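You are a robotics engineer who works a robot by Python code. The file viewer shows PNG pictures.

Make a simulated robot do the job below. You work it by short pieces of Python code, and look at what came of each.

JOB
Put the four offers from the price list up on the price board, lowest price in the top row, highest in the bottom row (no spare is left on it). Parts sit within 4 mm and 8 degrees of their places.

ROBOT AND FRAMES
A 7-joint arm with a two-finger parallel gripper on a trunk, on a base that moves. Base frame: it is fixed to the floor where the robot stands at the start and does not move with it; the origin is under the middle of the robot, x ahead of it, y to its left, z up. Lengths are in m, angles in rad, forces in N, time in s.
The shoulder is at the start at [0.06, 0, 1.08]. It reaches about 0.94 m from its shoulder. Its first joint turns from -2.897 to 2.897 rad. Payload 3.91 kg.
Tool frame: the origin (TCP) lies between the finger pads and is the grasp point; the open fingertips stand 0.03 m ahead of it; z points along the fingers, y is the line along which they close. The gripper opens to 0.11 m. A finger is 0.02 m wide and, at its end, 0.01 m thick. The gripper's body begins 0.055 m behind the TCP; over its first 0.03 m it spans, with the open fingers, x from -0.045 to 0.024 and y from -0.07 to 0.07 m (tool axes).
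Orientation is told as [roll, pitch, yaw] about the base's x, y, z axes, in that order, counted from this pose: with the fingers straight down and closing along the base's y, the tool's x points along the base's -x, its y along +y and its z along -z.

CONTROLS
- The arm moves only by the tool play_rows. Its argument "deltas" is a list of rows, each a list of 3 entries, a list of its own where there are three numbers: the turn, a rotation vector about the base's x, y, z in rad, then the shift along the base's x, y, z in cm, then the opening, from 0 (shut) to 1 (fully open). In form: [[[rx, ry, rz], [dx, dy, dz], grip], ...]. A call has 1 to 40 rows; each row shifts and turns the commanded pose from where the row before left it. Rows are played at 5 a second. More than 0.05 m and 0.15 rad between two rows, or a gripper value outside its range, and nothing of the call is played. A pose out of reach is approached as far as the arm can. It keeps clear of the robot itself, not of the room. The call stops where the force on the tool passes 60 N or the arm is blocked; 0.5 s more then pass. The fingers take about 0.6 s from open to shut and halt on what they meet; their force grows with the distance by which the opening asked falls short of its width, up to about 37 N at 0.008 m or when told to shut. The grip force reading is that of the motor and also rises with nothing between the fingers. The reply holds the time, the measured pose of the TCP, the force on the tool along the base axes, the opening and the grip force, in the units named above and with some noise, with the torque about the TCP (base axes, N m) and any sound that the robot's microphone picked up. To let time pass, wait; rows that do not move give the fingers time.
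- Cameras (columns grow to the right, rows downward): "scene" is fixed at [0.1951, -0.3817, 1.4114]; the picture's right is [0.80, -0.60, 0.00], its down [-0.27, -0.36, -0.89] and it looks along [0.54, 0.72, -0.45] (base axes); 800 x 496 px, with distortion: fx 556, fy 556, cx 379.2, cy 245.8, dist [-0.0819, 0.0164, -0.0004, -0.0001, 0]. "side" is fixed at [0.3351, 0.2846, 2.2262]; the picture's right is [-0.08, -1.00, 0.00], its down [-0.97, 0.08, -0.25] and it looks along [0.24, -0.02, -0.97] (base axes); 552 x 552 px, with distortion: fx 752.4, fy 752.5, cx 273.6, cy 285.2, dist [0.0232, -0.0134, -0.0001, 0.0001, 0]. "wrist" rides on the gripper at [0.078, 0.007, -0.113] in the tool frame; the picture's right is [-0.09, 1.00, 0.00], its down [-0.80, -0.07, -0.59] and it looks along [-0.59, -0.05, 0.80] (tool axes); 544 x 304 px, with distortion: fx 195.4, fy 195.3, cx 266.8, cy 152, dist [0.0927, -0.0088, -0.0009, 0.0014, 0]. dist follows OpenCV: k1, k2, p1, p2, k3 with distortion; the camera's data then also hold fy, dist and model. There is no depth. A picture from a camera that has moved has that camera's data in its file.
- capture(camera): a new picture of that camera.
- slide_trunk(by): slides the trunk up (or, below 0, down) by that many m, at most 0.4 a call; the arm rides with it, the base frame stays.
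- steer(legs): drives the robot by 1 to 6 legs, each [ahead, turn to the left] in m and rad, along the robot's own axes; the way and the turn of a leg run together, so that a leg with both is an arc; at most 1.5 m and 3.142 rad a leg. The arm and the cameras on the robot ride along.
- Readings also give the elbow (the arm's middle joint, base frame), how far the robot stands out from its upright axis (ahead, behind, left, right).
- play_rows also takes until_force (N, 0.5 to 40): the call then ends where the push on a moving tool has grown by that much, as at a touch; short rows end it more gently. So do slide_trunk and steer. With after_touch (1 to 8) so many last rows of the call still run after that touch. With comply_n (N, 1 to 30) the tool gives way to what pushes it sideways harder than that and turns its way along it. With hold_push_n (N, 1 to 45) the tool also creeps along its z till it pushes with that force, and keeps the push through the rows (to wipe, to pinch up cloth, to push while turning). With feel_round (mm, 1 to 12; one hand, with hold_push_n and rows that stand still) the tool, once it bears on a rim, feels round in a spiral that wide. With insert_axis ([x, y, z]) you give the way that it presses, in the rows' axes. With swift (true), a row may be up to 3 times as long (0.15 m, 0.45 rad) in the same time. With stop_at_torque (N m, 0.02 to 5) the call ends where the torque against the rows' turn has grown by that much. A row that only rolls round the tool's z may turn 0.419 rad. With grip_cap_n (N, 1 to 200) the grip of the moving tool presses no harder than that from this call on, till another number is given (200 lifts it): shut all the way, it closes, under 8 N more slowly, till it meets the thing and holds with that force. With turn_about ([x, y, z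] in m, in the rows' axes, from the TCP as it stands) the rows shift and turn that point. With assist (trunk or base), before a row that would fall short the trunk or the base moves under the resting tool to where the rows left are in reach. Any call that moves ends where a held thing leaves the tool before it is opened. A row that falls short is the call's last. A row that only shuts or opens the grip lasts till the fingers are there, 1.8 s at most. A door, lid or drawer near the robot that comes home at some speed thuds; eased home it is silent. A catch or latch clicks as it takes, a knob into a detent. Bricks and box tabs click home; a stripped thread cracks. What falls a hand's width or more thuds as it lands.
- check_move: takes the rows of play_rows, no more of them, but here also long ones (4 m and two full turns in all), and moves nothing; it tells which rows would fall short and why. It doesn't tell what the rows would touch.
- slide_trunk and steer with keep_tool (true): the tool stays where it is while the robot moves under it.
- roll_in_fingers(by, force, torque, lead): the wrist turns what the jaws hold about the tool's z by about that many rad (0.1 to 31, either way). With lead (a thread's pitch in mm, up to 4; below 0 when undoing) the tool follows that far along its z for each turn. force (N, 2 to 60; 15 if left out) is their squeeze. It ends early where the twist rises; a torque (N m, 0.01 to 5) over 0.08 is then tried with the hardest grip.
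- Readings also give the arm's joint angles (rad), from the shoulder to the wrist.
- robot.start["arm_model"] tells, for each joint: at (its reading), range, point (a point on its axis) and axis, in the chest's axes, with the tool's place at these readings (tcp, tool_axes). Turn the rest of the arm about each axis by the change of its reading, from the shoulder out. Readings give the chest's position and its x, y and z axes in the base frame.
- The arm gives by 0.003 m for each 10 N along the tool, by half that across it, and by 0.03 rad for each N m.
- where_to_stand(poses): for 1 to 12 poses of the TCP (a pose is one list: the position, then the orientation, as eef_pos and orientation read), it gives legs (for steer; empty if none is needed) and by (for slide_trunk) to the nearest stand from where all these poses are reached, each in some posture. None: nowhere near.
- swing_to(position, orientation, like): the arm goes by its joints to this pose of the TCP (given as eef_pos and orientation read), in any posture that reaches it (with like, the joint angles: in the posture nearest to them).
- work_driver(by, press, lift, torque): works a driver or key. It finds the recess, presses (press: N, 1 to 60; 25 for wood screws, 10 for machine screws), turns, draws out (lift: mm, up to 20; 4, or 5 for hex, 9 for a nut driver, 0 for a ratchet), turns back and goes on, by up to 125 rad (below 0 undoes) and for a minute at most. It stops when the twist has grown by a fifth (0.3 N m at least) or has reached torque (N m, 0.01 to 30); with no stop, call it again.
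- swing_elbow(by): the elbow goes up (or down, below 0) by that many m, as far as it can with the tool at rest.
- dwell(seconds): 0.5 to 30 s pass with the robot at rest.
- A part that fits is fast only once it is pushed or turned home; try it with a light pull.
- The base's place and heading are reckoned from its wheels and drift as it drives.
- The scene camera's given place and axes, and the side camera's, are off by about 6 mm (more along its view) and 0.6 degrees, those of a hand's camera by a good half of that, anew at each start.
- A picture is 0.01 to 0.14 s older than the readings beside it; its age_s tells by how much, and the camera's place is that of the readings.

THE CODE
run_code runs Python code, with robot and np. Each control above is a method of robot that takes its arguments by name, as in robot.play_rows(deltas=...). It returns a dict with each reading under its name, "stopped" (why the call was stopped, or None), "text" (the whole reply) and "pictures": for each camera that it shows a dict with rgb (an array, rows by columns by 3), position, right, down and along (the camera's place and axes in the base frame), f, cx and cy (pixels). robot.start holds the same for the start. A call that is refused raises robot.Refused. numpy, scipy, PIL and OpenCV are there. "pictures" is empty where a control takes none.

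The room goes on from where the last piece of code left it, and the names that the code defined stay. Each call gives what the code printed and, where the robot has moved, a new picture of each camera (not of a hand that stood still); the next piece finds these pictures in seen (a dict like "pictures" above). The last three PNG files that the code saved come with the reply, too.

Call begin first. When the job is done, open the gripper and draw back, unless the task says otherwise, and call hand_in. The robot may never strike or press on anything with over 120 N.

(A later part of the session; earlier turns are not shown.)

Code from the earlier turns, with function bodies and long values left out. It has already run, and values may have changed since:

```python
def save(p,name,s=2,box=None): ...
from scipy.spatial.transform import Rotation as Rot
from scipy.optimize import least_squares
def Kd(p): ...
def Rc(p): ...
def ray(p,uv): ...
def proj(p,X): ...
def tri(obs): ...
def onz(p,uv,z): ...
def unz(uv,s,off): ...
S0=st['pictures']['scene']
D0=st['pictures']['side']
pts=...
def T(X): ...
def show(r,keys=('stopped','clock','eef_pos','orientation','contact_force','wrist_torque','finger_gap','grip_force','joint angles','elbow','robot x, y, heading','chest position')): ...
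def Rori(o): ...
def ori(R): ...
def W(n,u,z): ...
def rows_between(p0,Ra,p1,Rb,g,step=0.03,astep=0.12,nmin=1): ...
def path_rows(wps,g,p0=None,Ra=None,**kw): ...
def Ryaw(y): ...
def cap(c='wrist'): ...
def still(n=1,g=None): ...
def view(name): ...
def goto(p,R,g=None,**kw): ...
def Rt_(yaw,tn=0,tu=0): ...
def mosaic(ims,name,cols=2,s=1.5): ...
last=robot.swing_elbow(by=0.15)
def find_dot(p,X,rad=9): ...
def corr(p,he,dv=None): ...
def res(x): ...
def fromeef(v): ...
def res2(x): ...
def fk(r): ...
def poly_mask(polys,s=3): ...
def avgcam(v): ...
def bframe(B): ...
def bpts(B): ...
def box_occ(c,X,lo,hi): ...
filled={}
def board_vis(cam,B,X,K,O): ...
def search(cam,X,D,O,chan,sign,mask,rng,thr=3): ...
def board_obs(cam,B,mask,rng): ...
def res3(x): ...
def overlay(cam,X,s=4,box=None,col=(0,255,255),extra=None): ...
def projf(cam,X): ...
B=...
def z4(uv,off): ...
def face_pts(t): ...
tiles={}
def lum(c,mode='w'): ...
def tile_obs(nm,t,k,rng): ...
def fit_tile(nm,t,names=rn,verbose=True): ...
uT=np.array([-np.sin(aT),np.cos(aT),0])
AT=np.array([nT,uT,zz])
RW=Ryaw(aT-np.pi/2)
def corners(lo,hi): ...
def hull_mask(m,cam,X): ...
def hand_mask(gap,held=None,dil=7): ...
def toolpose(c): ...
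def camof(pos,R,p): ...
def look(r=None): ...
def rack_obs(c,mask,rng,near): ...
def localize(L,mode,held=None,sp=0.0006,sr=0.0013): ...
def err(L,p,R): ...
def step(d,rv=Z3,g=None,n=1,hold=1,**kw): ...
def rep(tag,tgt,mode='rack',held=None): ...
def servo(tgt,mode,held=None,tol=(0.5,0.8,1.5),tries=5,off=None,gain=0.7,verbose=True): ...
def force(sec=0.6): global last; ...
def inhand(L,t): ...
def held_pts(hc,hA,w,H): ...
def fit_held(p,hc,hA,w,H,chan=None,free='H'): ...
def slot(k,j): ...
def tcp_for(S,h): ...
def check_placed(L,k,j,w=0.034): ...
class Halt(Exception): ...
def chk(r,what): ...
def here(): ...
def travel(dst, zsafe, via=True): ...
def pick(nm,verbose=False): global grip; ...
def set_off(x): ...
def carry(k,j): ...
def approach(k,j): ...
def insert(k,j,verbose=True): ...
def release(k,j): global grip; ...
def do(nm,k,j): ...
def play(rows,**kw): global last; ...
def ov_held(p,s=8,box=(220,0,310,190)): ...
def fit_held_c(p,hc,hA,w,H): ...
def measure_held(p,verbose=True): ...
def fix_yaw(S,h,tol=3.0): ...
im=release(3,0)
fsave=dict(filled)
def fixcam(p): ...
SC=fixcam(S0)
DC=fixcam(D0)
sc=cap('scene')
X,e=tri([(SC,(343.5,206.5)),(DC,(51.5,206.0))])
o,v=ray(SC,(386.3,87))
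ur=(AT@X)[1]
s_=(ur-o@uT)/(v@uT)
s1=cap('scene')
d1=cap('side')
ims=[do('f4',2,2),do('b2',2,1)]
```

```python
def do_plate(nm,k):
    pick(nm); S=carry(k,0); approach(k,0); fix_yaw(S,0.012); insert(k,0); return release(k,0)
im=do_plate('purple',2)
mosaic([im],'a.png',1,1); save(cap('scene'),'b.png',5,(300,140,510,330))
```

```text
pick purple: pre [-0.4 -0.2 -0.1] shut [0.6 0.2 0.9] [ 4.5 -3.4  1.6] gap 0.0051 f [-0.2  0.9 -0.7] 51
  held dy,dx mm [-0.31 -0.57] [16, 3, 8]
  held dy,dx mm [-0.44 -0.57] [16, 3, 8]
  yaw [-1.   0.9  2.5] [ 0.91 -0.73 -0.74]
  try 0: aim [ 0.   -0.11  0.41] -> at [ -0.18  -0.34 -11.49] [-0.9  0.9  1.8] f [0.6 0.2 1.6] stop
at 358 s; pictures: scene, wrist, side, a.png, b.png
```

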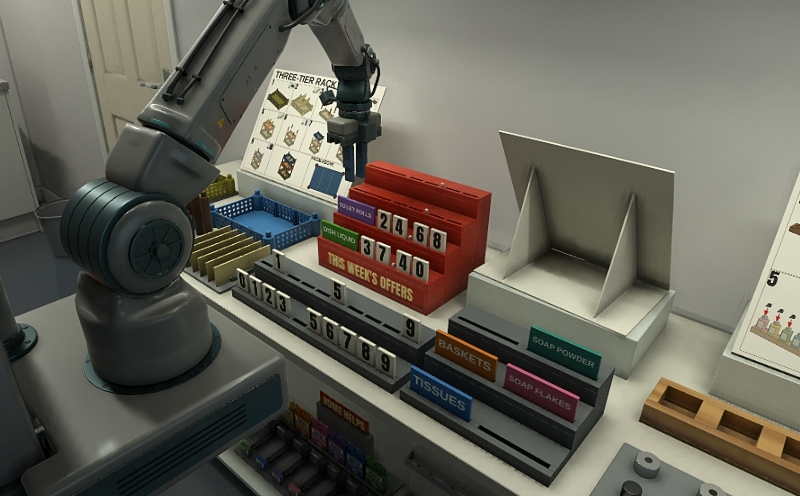

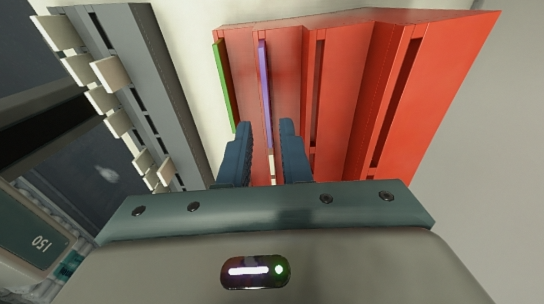

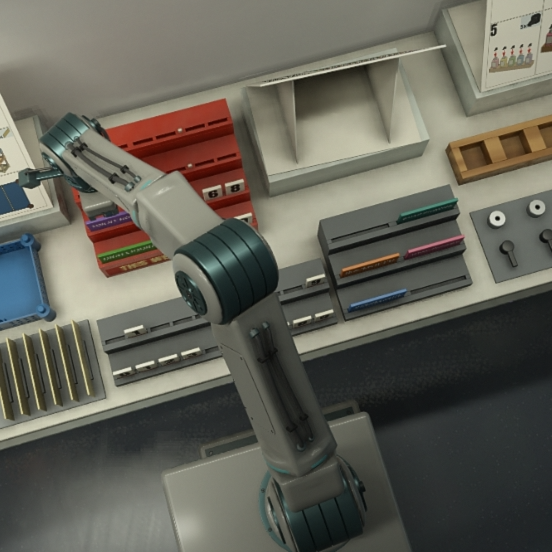

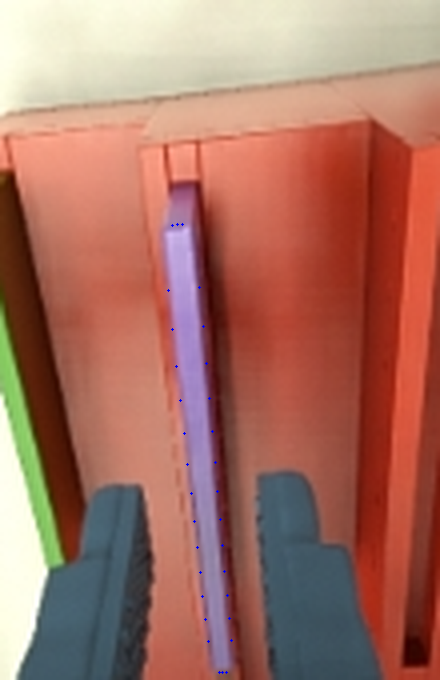

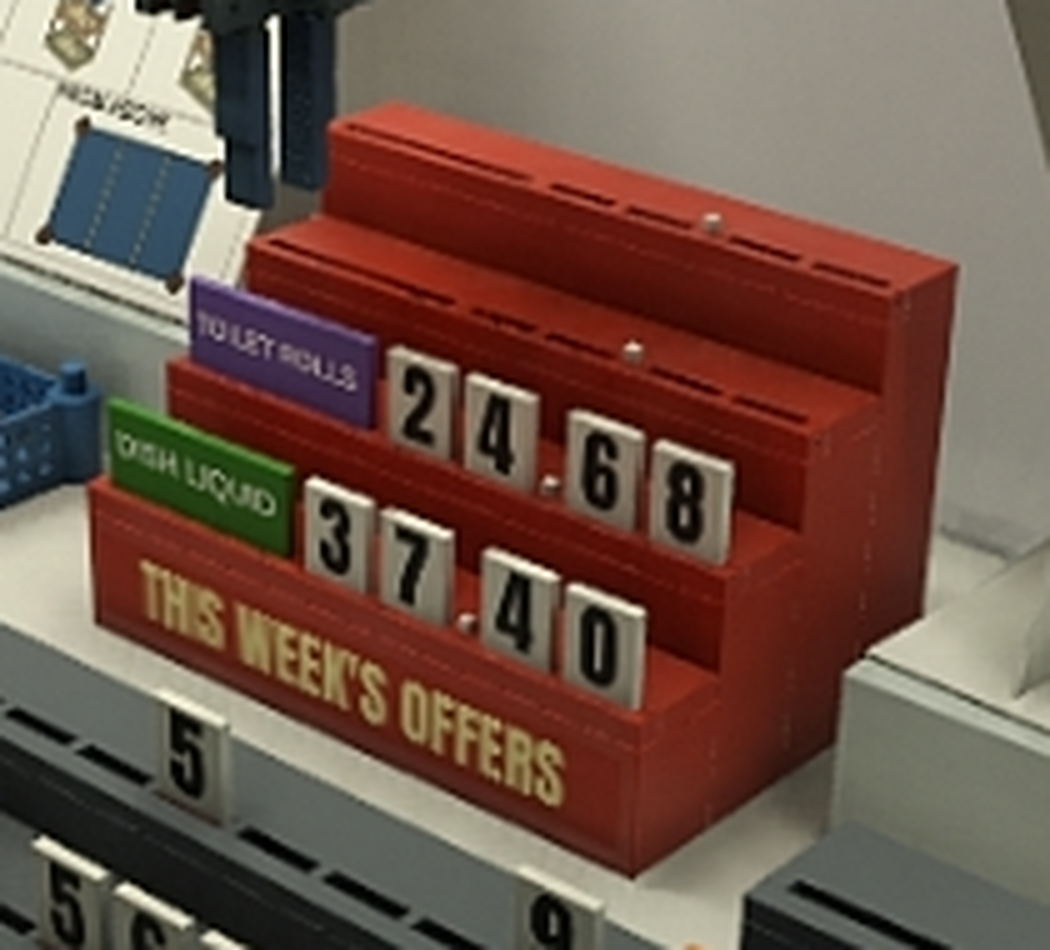

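```python
pick('f0'); carry(1,4); show(last)
save(cap('scene'),'b.png',4,(330,0,600,300)); save(cap('side'),'c.png',5,(150,30,330,230))
```

```text
pick f0: pre [ 0.   0.3 -0.6] shut [-0.7 -0.4 -0.3] [-1.5  2.6  0. ] gap 0.0051 f [ 0.5  0.5 -0.5] 0
{'stopped': None, 'clock': 375.6, 'eef_pos': [0.9011, 0.3282, 1.0873], 'orientation': [-0.003, -0.001, -1.36], 'contact_force': [-0.6, 0.0, 0.3], 'wrist_torque': [-0.01, -0.02, -0.01], 'finger_gap': 0.0051, 'grip_force': 33.6, 'joint angles': [0.136, 0.721, 0.155, 1.311, -0.115, 1.121, 1.6], 'elbow': [0.5767, 0.2535, 1.4135], 'robot x, y, heading': [0.2395, 0.2149, 0.203], 'chest position': [0.2413, 0.2151, 1.1508]}
at 376 s; pictures: scene, wrist, side, b.png, c.png
```

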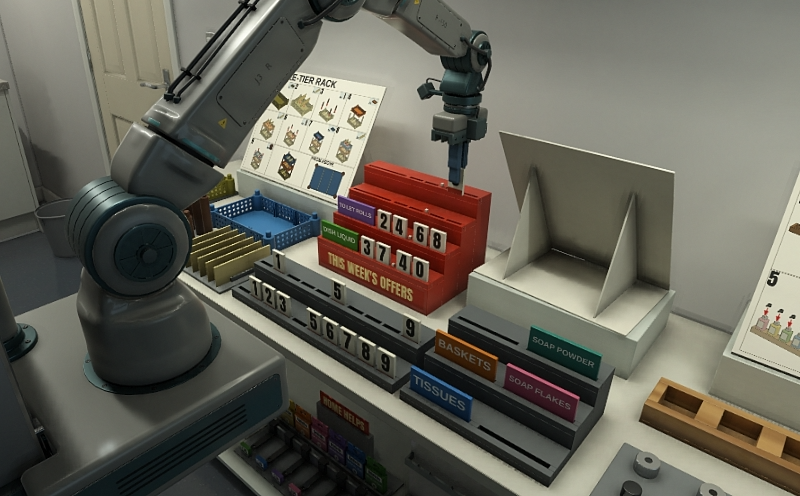

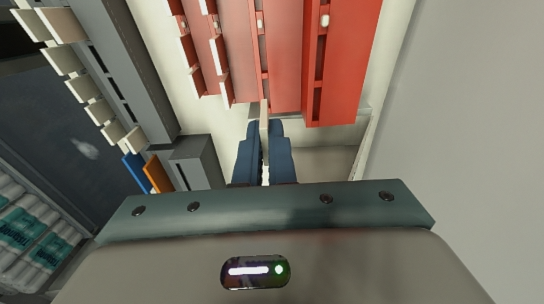

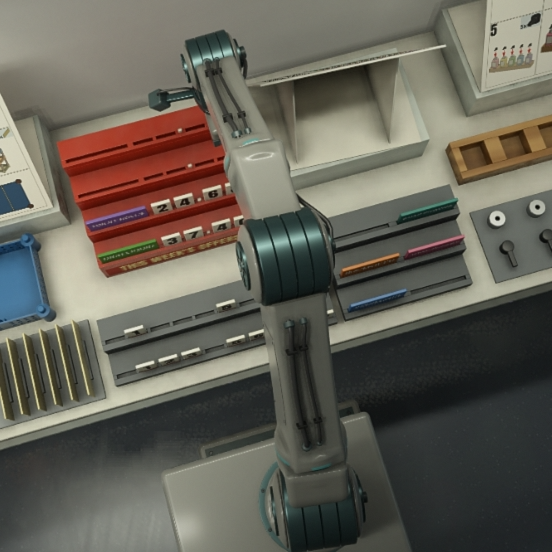

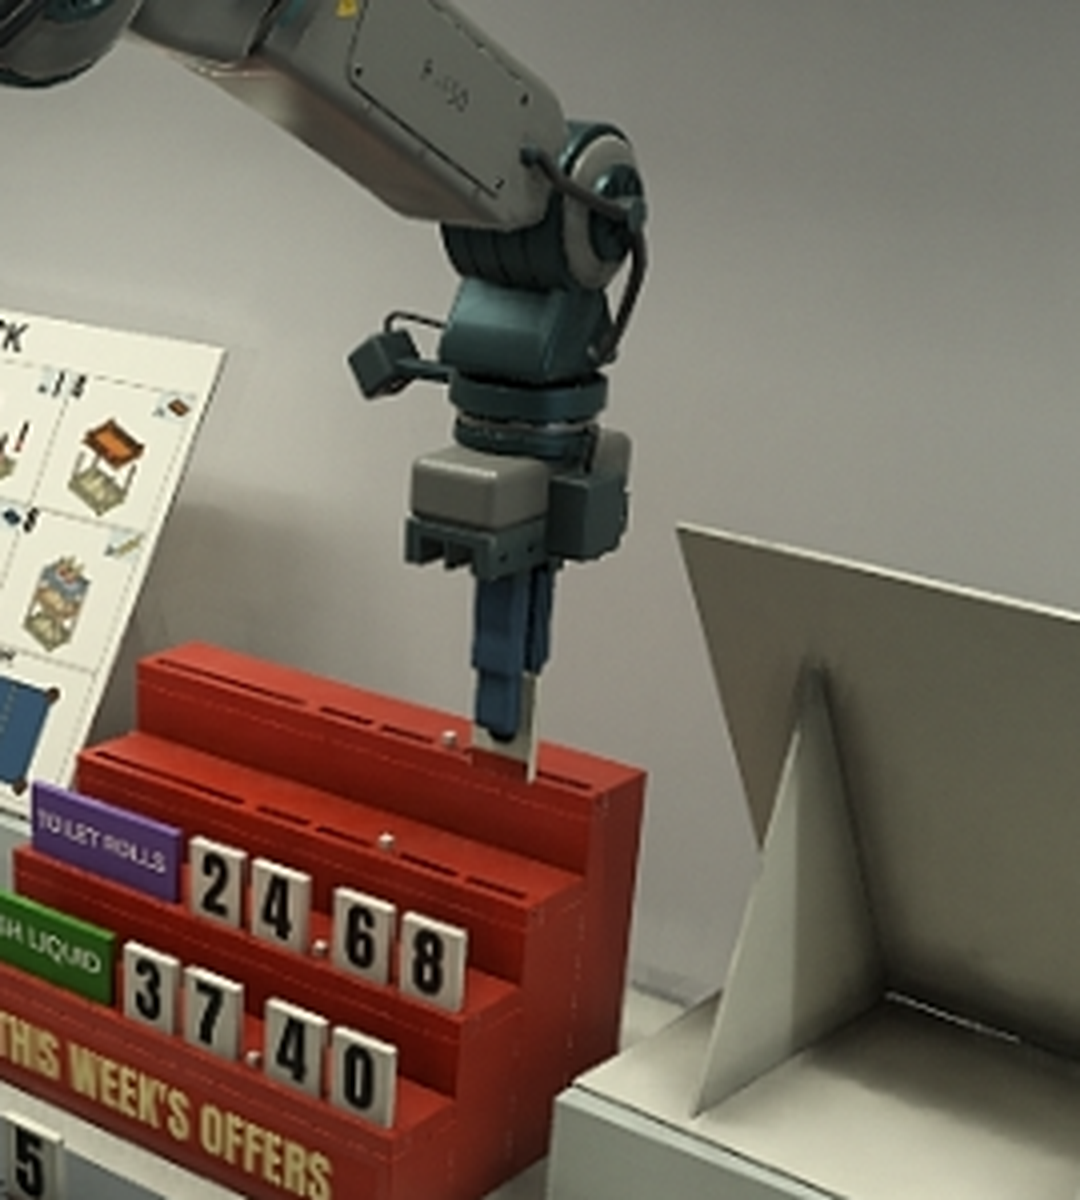

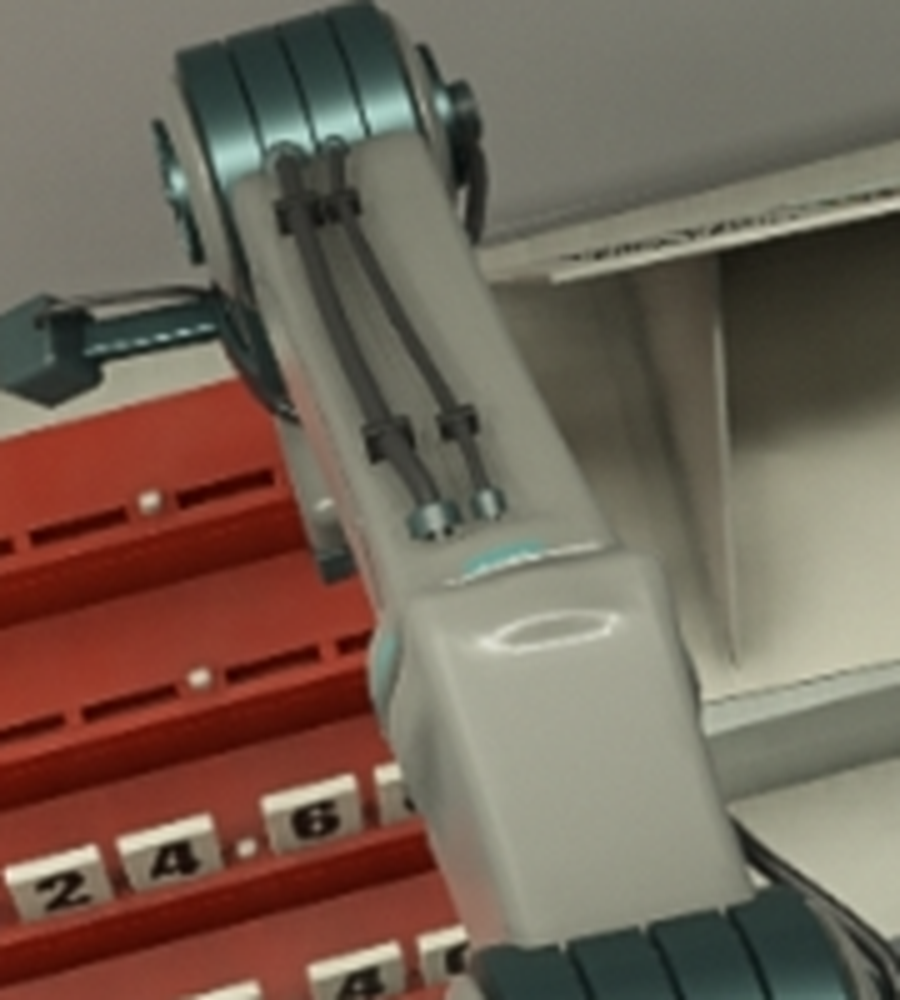

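```python
approach(1,4); insert(1,4); ims=[release(1,4)]
ims.append(do('b5',1,3))
mosaic(ims,'a.png',2,1); save(cap('scene'),'b.png',4,(220,100,560,390))
```

```text
held dy,dx mm [-0.35 -1.  ] [16, 3, 8]
  held dy,dx mm [-0.31 -1.03] [16, 3, 8]
  try 0: aim [-0.19  0.08  0.34] -> at [  0.34  -0.38 -12.92] [-2.2  2.1  1. ] f [-0.4  0.3  0. ] stop
pick b5: pre [ 0.4 -0.1 -0. ] shut [0.4 0.  0. ] [ 3.8  3.9 -1.3] gap 0.0053 f [ 0.7 -0.   0. ] 54
  held dy,dx mm [-0.2  -0.37] [16, 3, 8]
  held dy,dx mm [-0.25 -0.42] [16, 3, 8]
  try 0: aim [-0.38 -0.    0.26] -> at [ -0.17  -0.07 -11.93] [-2.3 -0.2 -1.1] f [0.2 0.2 0.5] stop
at 414 s; pictures: scene, wrist, side, a.png, b.png
```

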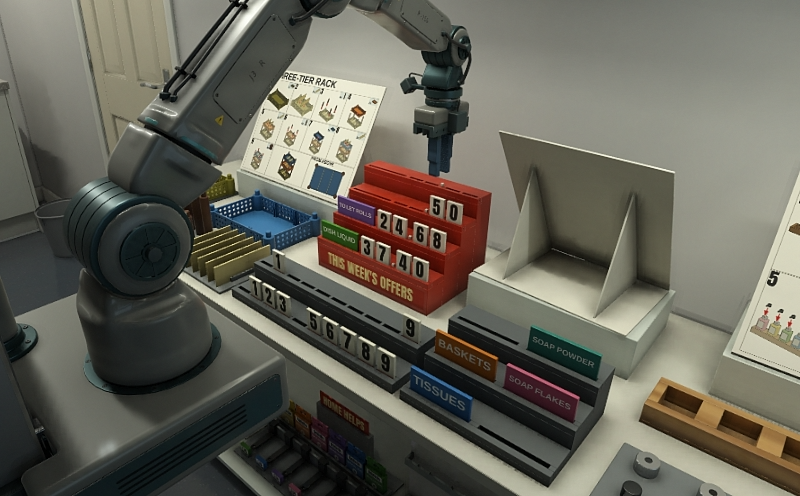

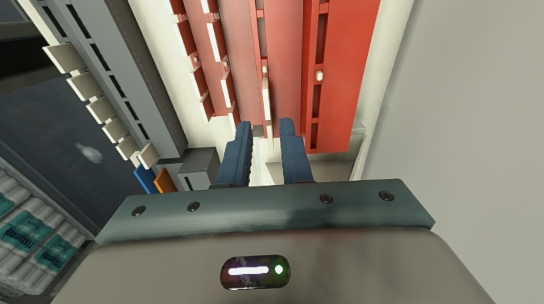

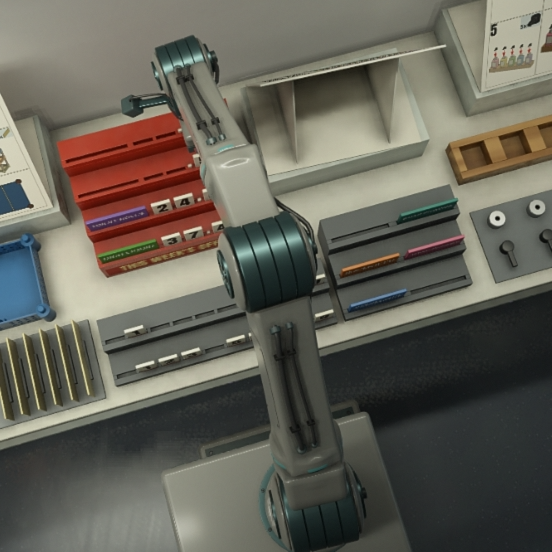

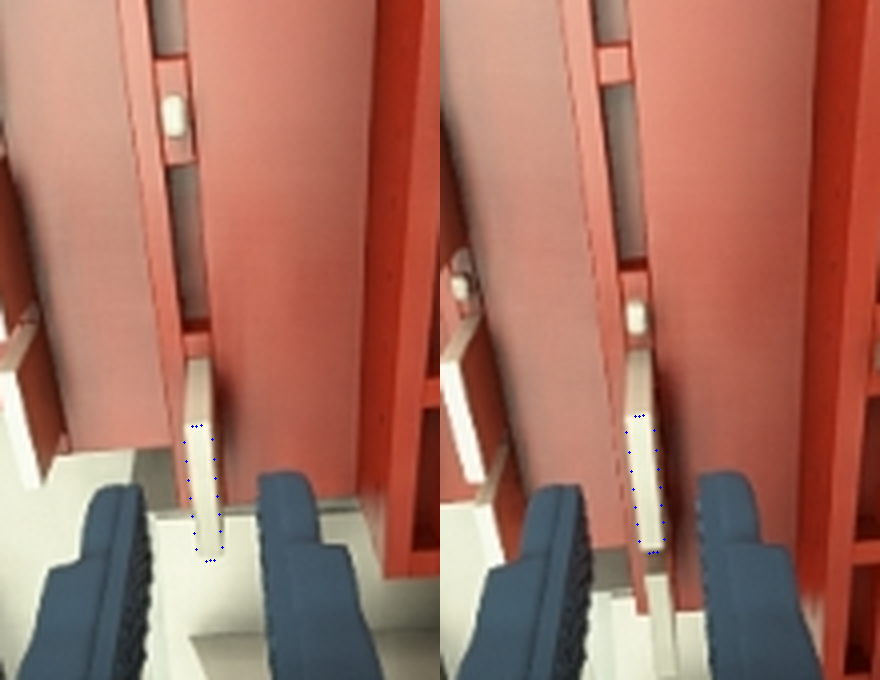

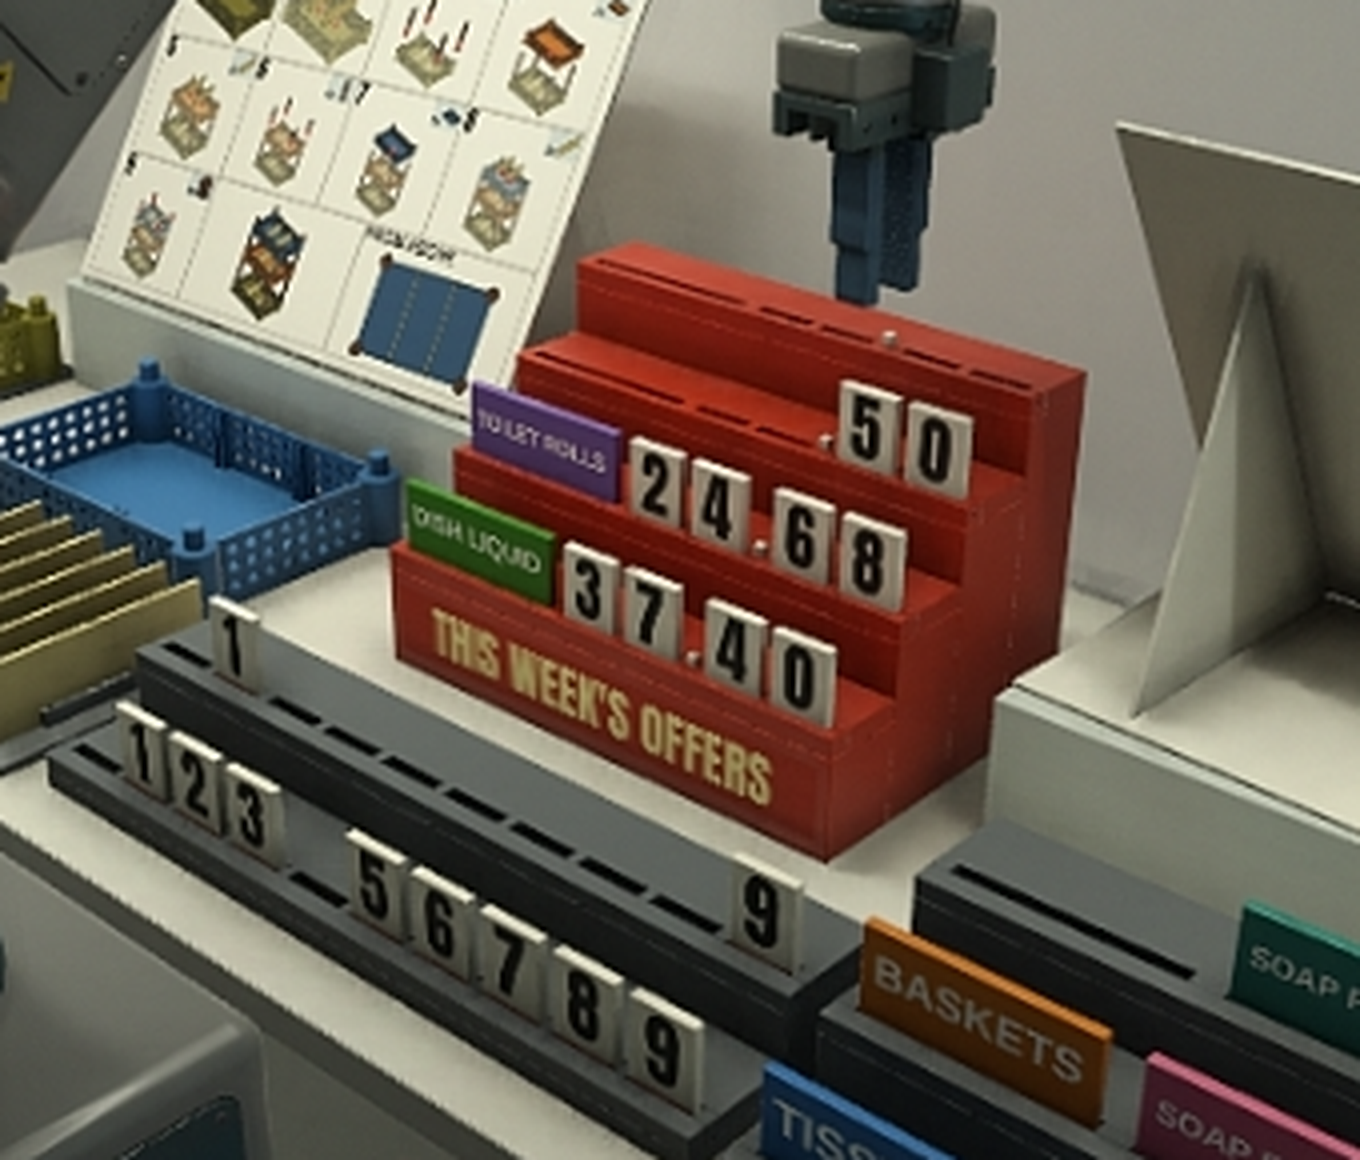

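```python
ims=[do('f8',1,2),do('b1',1,1)]
mosaic(ims,'a.png',2,1); save(cap('scene'),'b.png',4,(220,100,560,390))
```

```text
pick f8: pre [-0.1  0.4  0.6] shut [-0.   0.6  0.6] [-2.6  1.4 -1.9] gap 0.0052 f [-0.4 -0.5  0. ] 26
  held dy,dx mm [-0.2 -0.4] [16, 3, 8]
  held dy,dx mm [-0.26 -0.4 ] [16, 3, 8]
  try 0: aim [ 0.31 -0.33  0.41] -> at [  0.     0.13 -11.89] [ 7.2 -3.7 -4.6] f [-0.7 -0.5  0.3] stop
pick b1: pre [-0.3 -0.2  0.7] shut [0.1 0.2 0.6] [-0.2  2.3  3.8] gap 0.0049 f [ 0.3 -0.3 -0.2] 40
  held dy,dx mm [-0.21 -0.28] [16, 3, 8]
  held dy,dx mm [-0.2  -0.23] [16, 3, 8]
  try 0: aim [-0.11 -0.02  0.51] -> at [  0.2    0.35 -11.63] [-0.3  0.2 -5. ] f [ 0.5 -0.2  0.5] stop
at 473 s; pictures: scene, wrist, side, a.png, b.png
```

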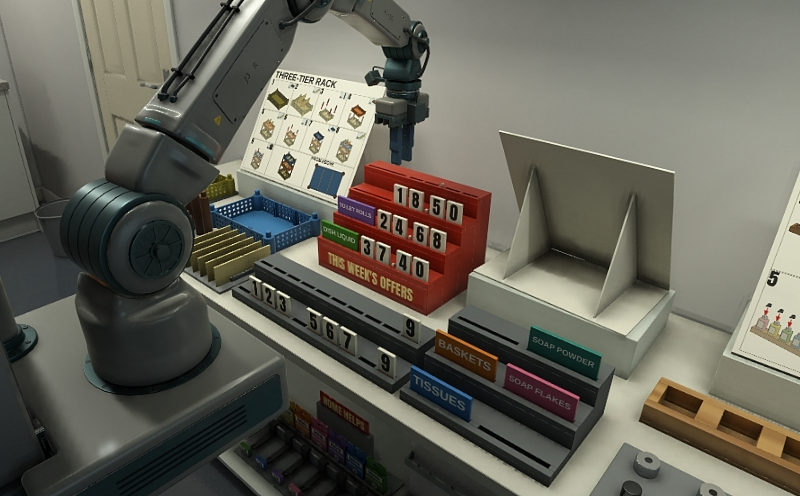

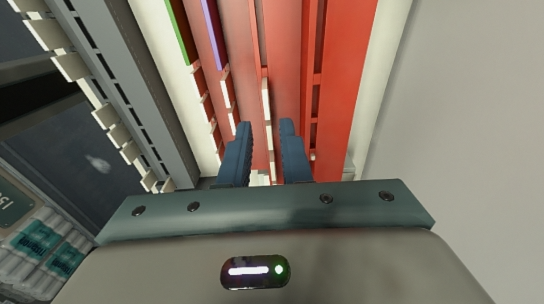

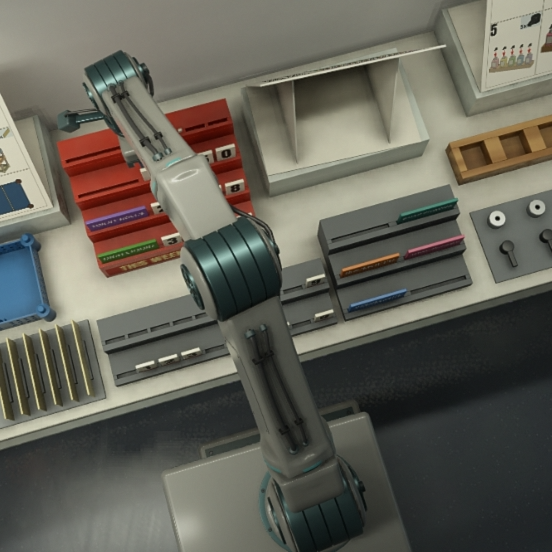

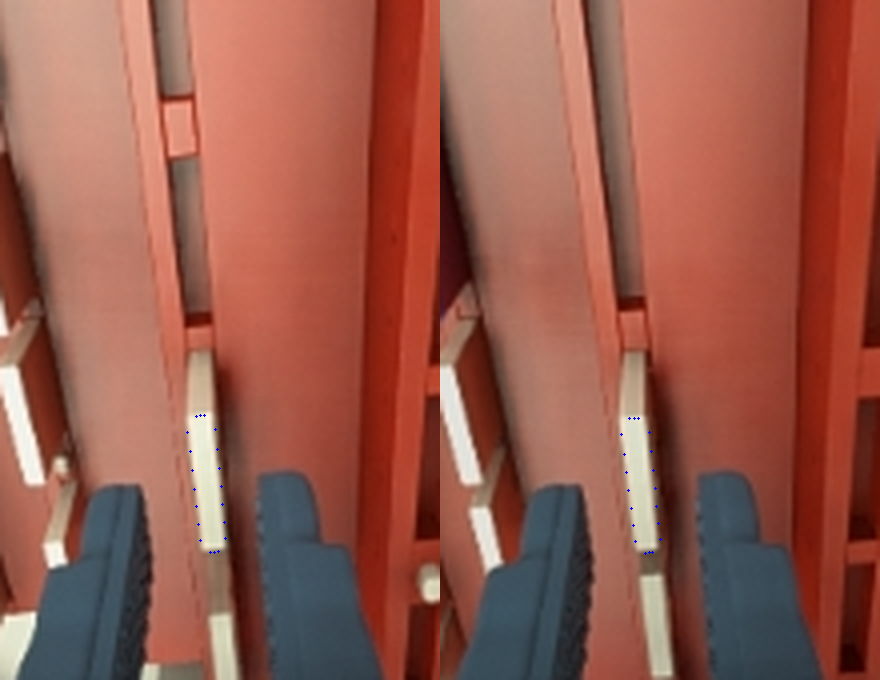

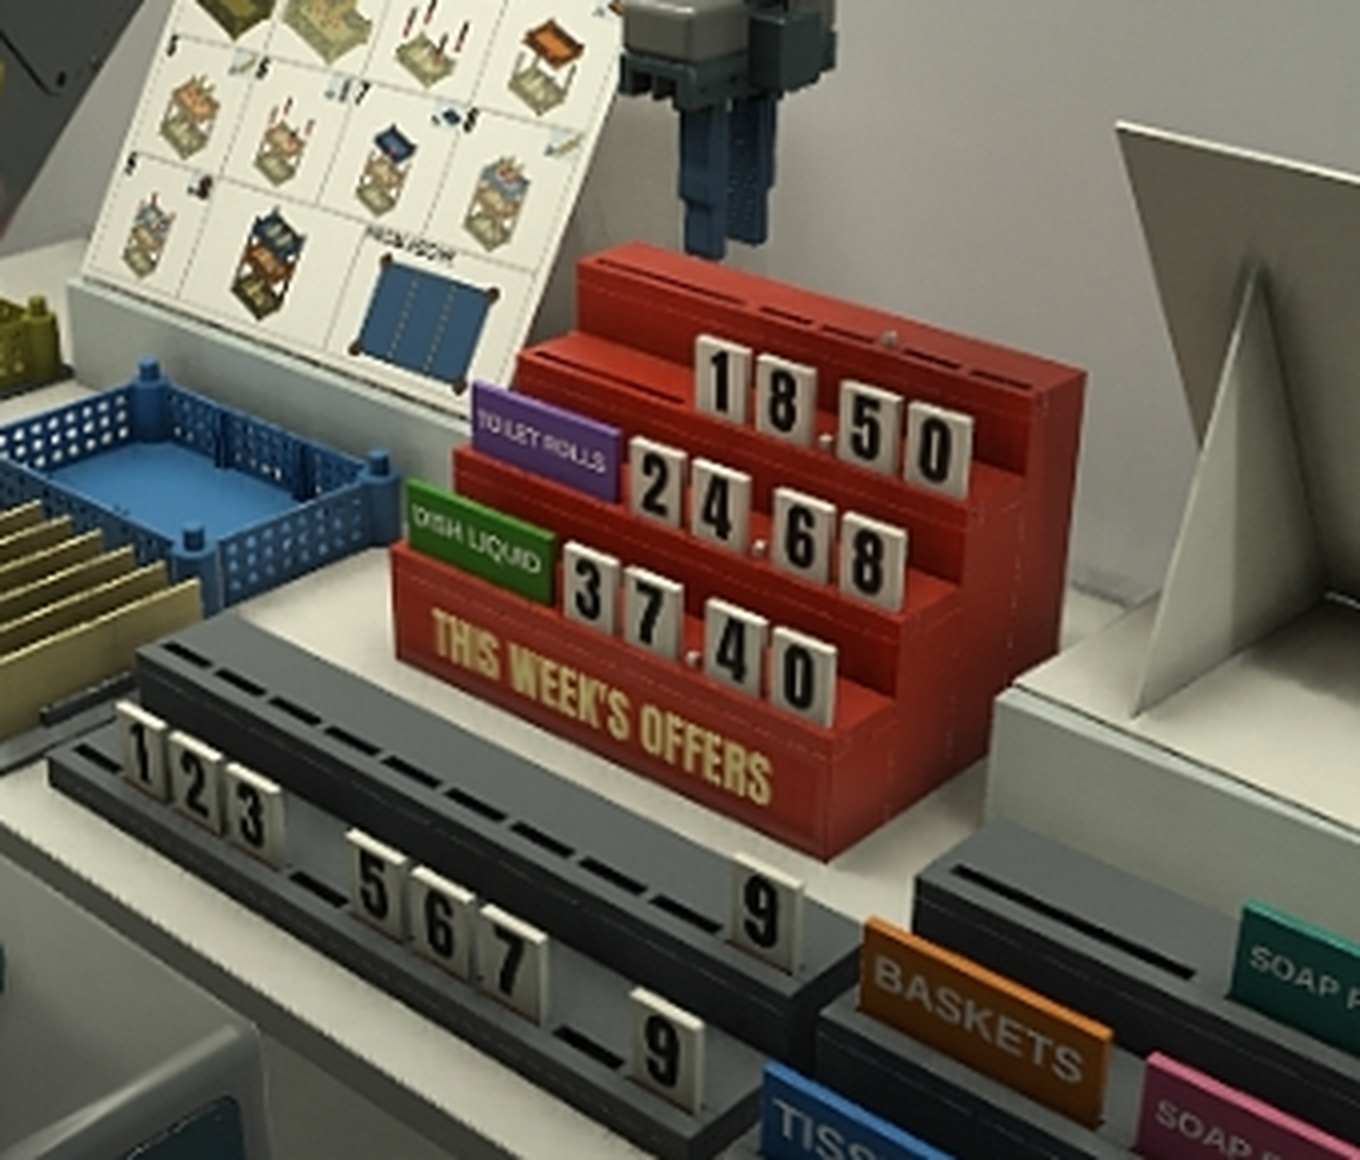

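```python
im=do_plate('teal',1)
mosaic([im],'a.png',1,1); save(cap('scene'),'b.png',5,(300,140,510,330))
```

```text
pick teal: pre [ 0.7 -0.9 -0. ] shut [ 0.5 -0.6 -0.6] [2.7 1.7 3.9] gap 0.0051 f [ 0.1 -0.6 -0.4] 45
  held dy,dx mm [-0.55 -0.69] [13, 3, 7]
  held dy,dx mm [-0.08 -0.63] [16, 3, 8]
  yaw [ 0.7 -0.7  4.8] [-0.01 -0.36 -0.96]
  yaw [ 0.7 -0.7  4.8] [-0.09 -0.49 -0.66]
  yaw [-0.6  0.1 -4.8] [-0.27 -0.43  0.62]
  yaw [-0.6  0.  -3.7] [-0.19 -0.48  0.59]
  try 0: aim [-0.35 -0.35  0.31] -> at [ -0.13   0.13 -11.82] [0.4 0.2 4.8] f [-0.1 -0.8 -0.2] stop
at 507 s; pictures: scene, wrist, side, a.png, b.png
```

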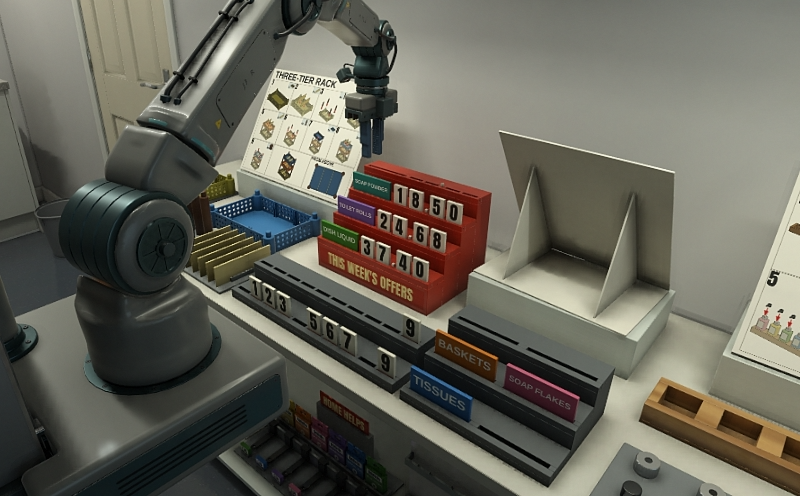

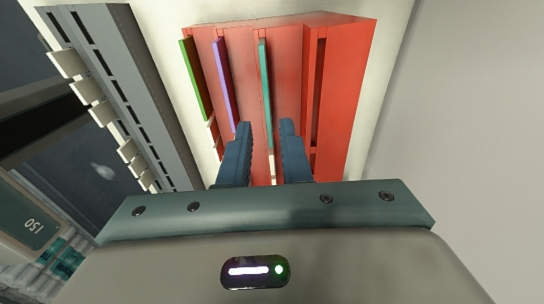

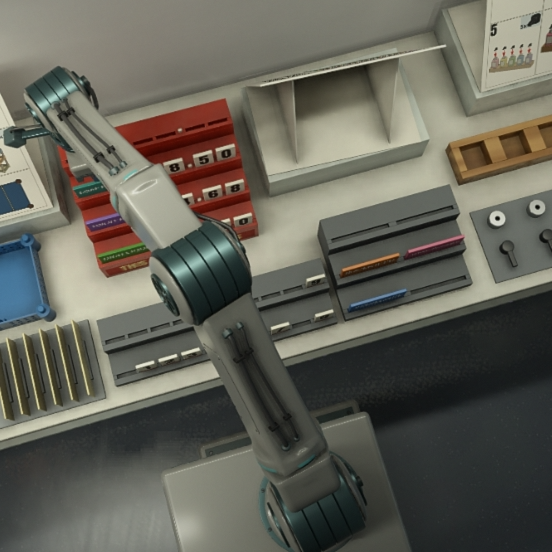

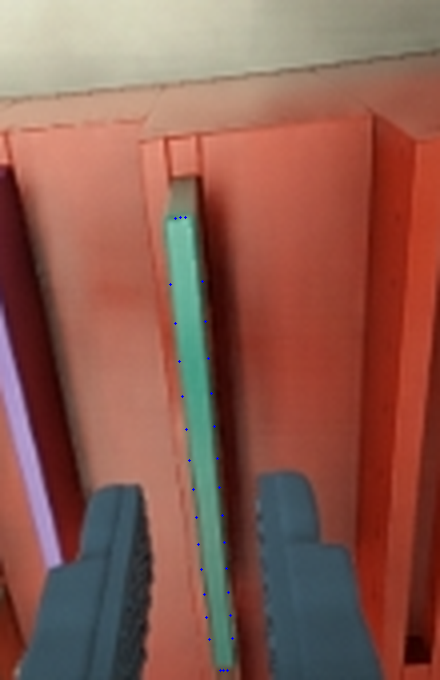

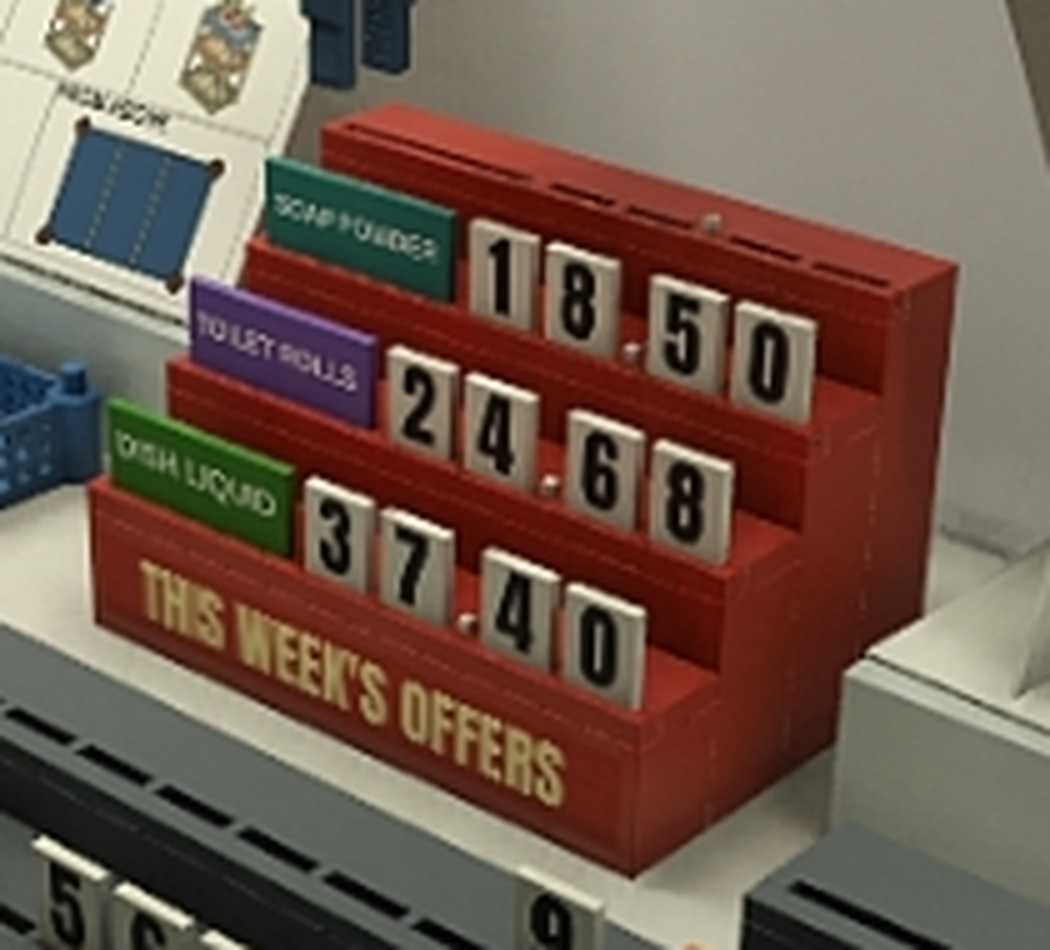

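```python
print(robot.check_move(deltas=path_rows([(slot(0,0)+[0,0,0.125],RW),(slot(0,0)+[0,0,0.04],RW)],0.2))['text'])
ims=[do('f5',0,4)]
ims.append(do('b9',0,3))
mosaic(ims,'a.png',2,1); save(cap('scene'),'b.png',4,(220,100,560,390))
```

```text
every row is in reach
pick f5: pre [ 0.5 -0.2  0.3] shut [-0.  -0.6  0.6] [-4.3 -1.4  0.9] gap 0.005 f [-0.2  0.   0. ] 9
  held dy,dx mm [-0.26 -1.05] [16, 3, 7]
  held dy,dx mm [-0.3  -1.04] [16, 3, 8]
  try 0: aim [0.45 0.1  0.64] -> at [  0.3   0.2 -12.6] [2.2 0.7 2.1] f [0.1 0.2 0.9] stop
pick b9: pre [ 0.  -0.4  0.3] shut [-0.7  0.1 -0.2] [-1.5  4.   3.3] gap 0.0052 f [-0.9 -0.5 -0.4] 35
  held dy,dx mm [-0.16 -0.52] [16, 3, 8]
  held dy,dx mm [-0.19 -0.54] [16, 3, 8]
  try 0: aim [ 0.39 -0.21 -0.13] -> at [  0.29   0.48 -11.18] [ 1.1 -3.1  4.7] f [0.  0.2 0.7] stop
at 571 s; pictures: scene, wrist, side, a.png, b.png
```

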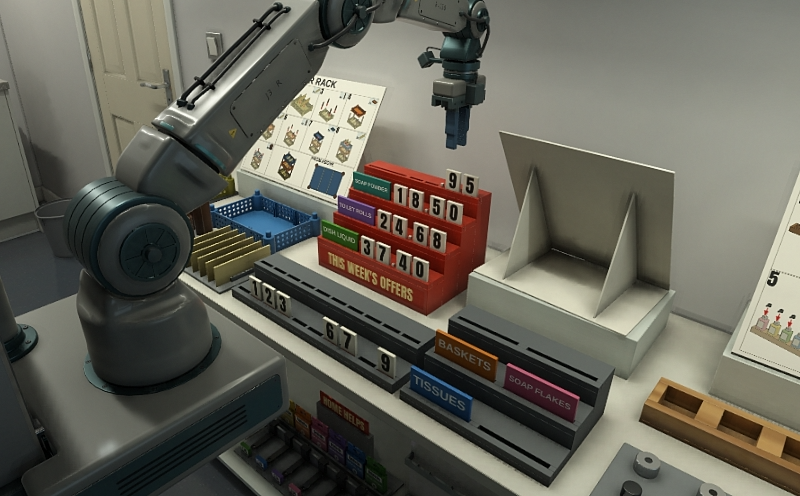

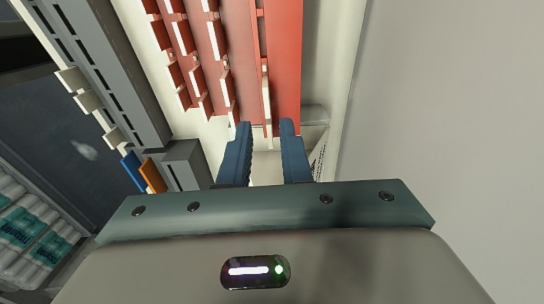

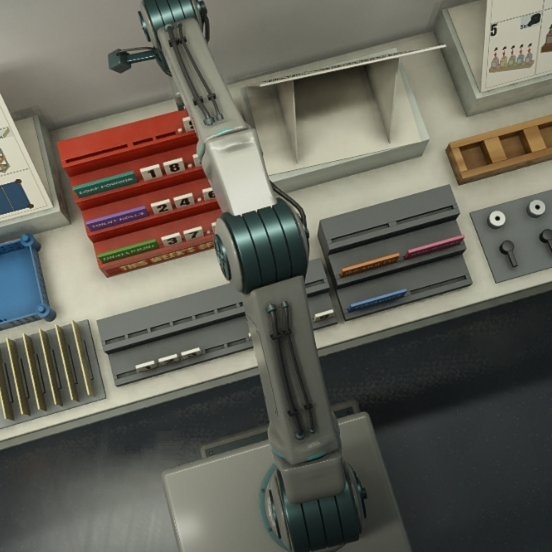

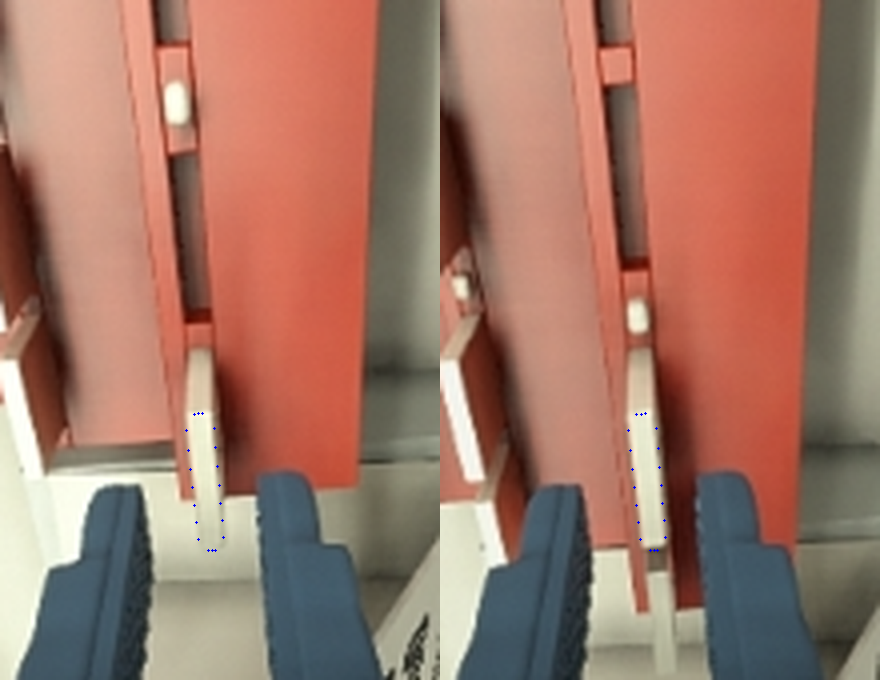

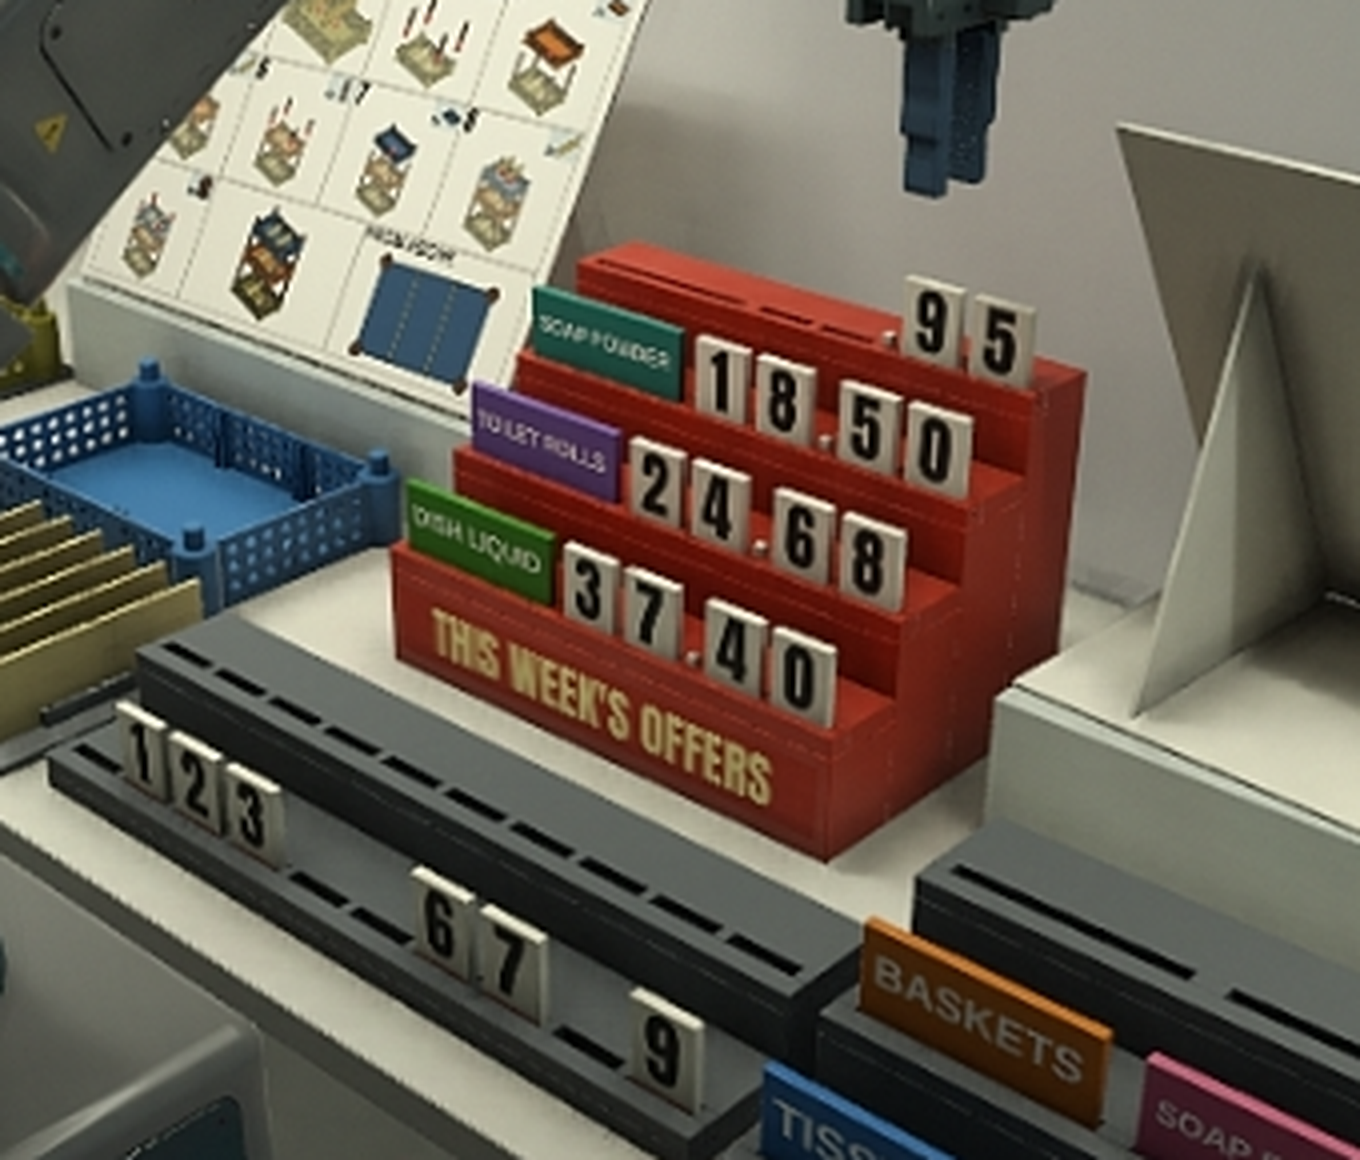

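```python
ims=[do('f2',0,2)]
ims.append(do('f1',0,1))
mosaic(ims,'a.png',2,1); save(cap('scene'),'b.png',4,(220,100,560,390))
```

```text
pick f2: pre [0.5 0.8 0.5] shut [-0.1  0.9  1.3] [-0.3  2.2 -5.5] gap 0.0052 f [-0.5 -0.5  0.6] 17
  held dy,dx mm [-0.23  0.15] [16, 3, 8]
  held dy,dx mm [-0.26  0.21] [16, 3, 8]
  try 0: aim [-0.25  0.22  0.91] -> at [ 0.38  0.05 -9.88] [-4.6 -0.2  3.5] f [ 0.1 -2.9  0.4] stop
    pushed on [  0.56   0.25 -12.52] f [-0.2 -3.1  2.4]
pick f1: pre [ 0.3  0.2 -0.8] shut [ 0.1  0.2 -0.9] [-1.8  1.4 -3.1] gap 0.0051 f [-0.1 -0.4 -0.1] 0
  held dy,dx mm [-0.17 -1.15] [16, 3, 8]
Traceback (most recent call last):
  File "code41", line 3, in <module>
    ims.append(do('f1',0,1))
               ~~^^^^^^^^^^
  File "code28", line 90, in do
    pick(nm); carry(k,j); approach(k,j); insert(k,j); return release(k,j)
                          ~~~~~~~~^^^^^
  File "code28", line 57, in approach
    if L['n']<25 or np.abs(L['e'][:2]).max()>4: raise Halt(f'approach off {L["e"]} {L["n"]}')
                                                ^^^^^^^^^^^^^^^^^^^^^^^^^^^^^^^^^^^^^^^^^^^^^
Halt: approach off [-1.2504  1.1531  0.7569] 18
at 623 s; pictures: scene, wrist, side
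```

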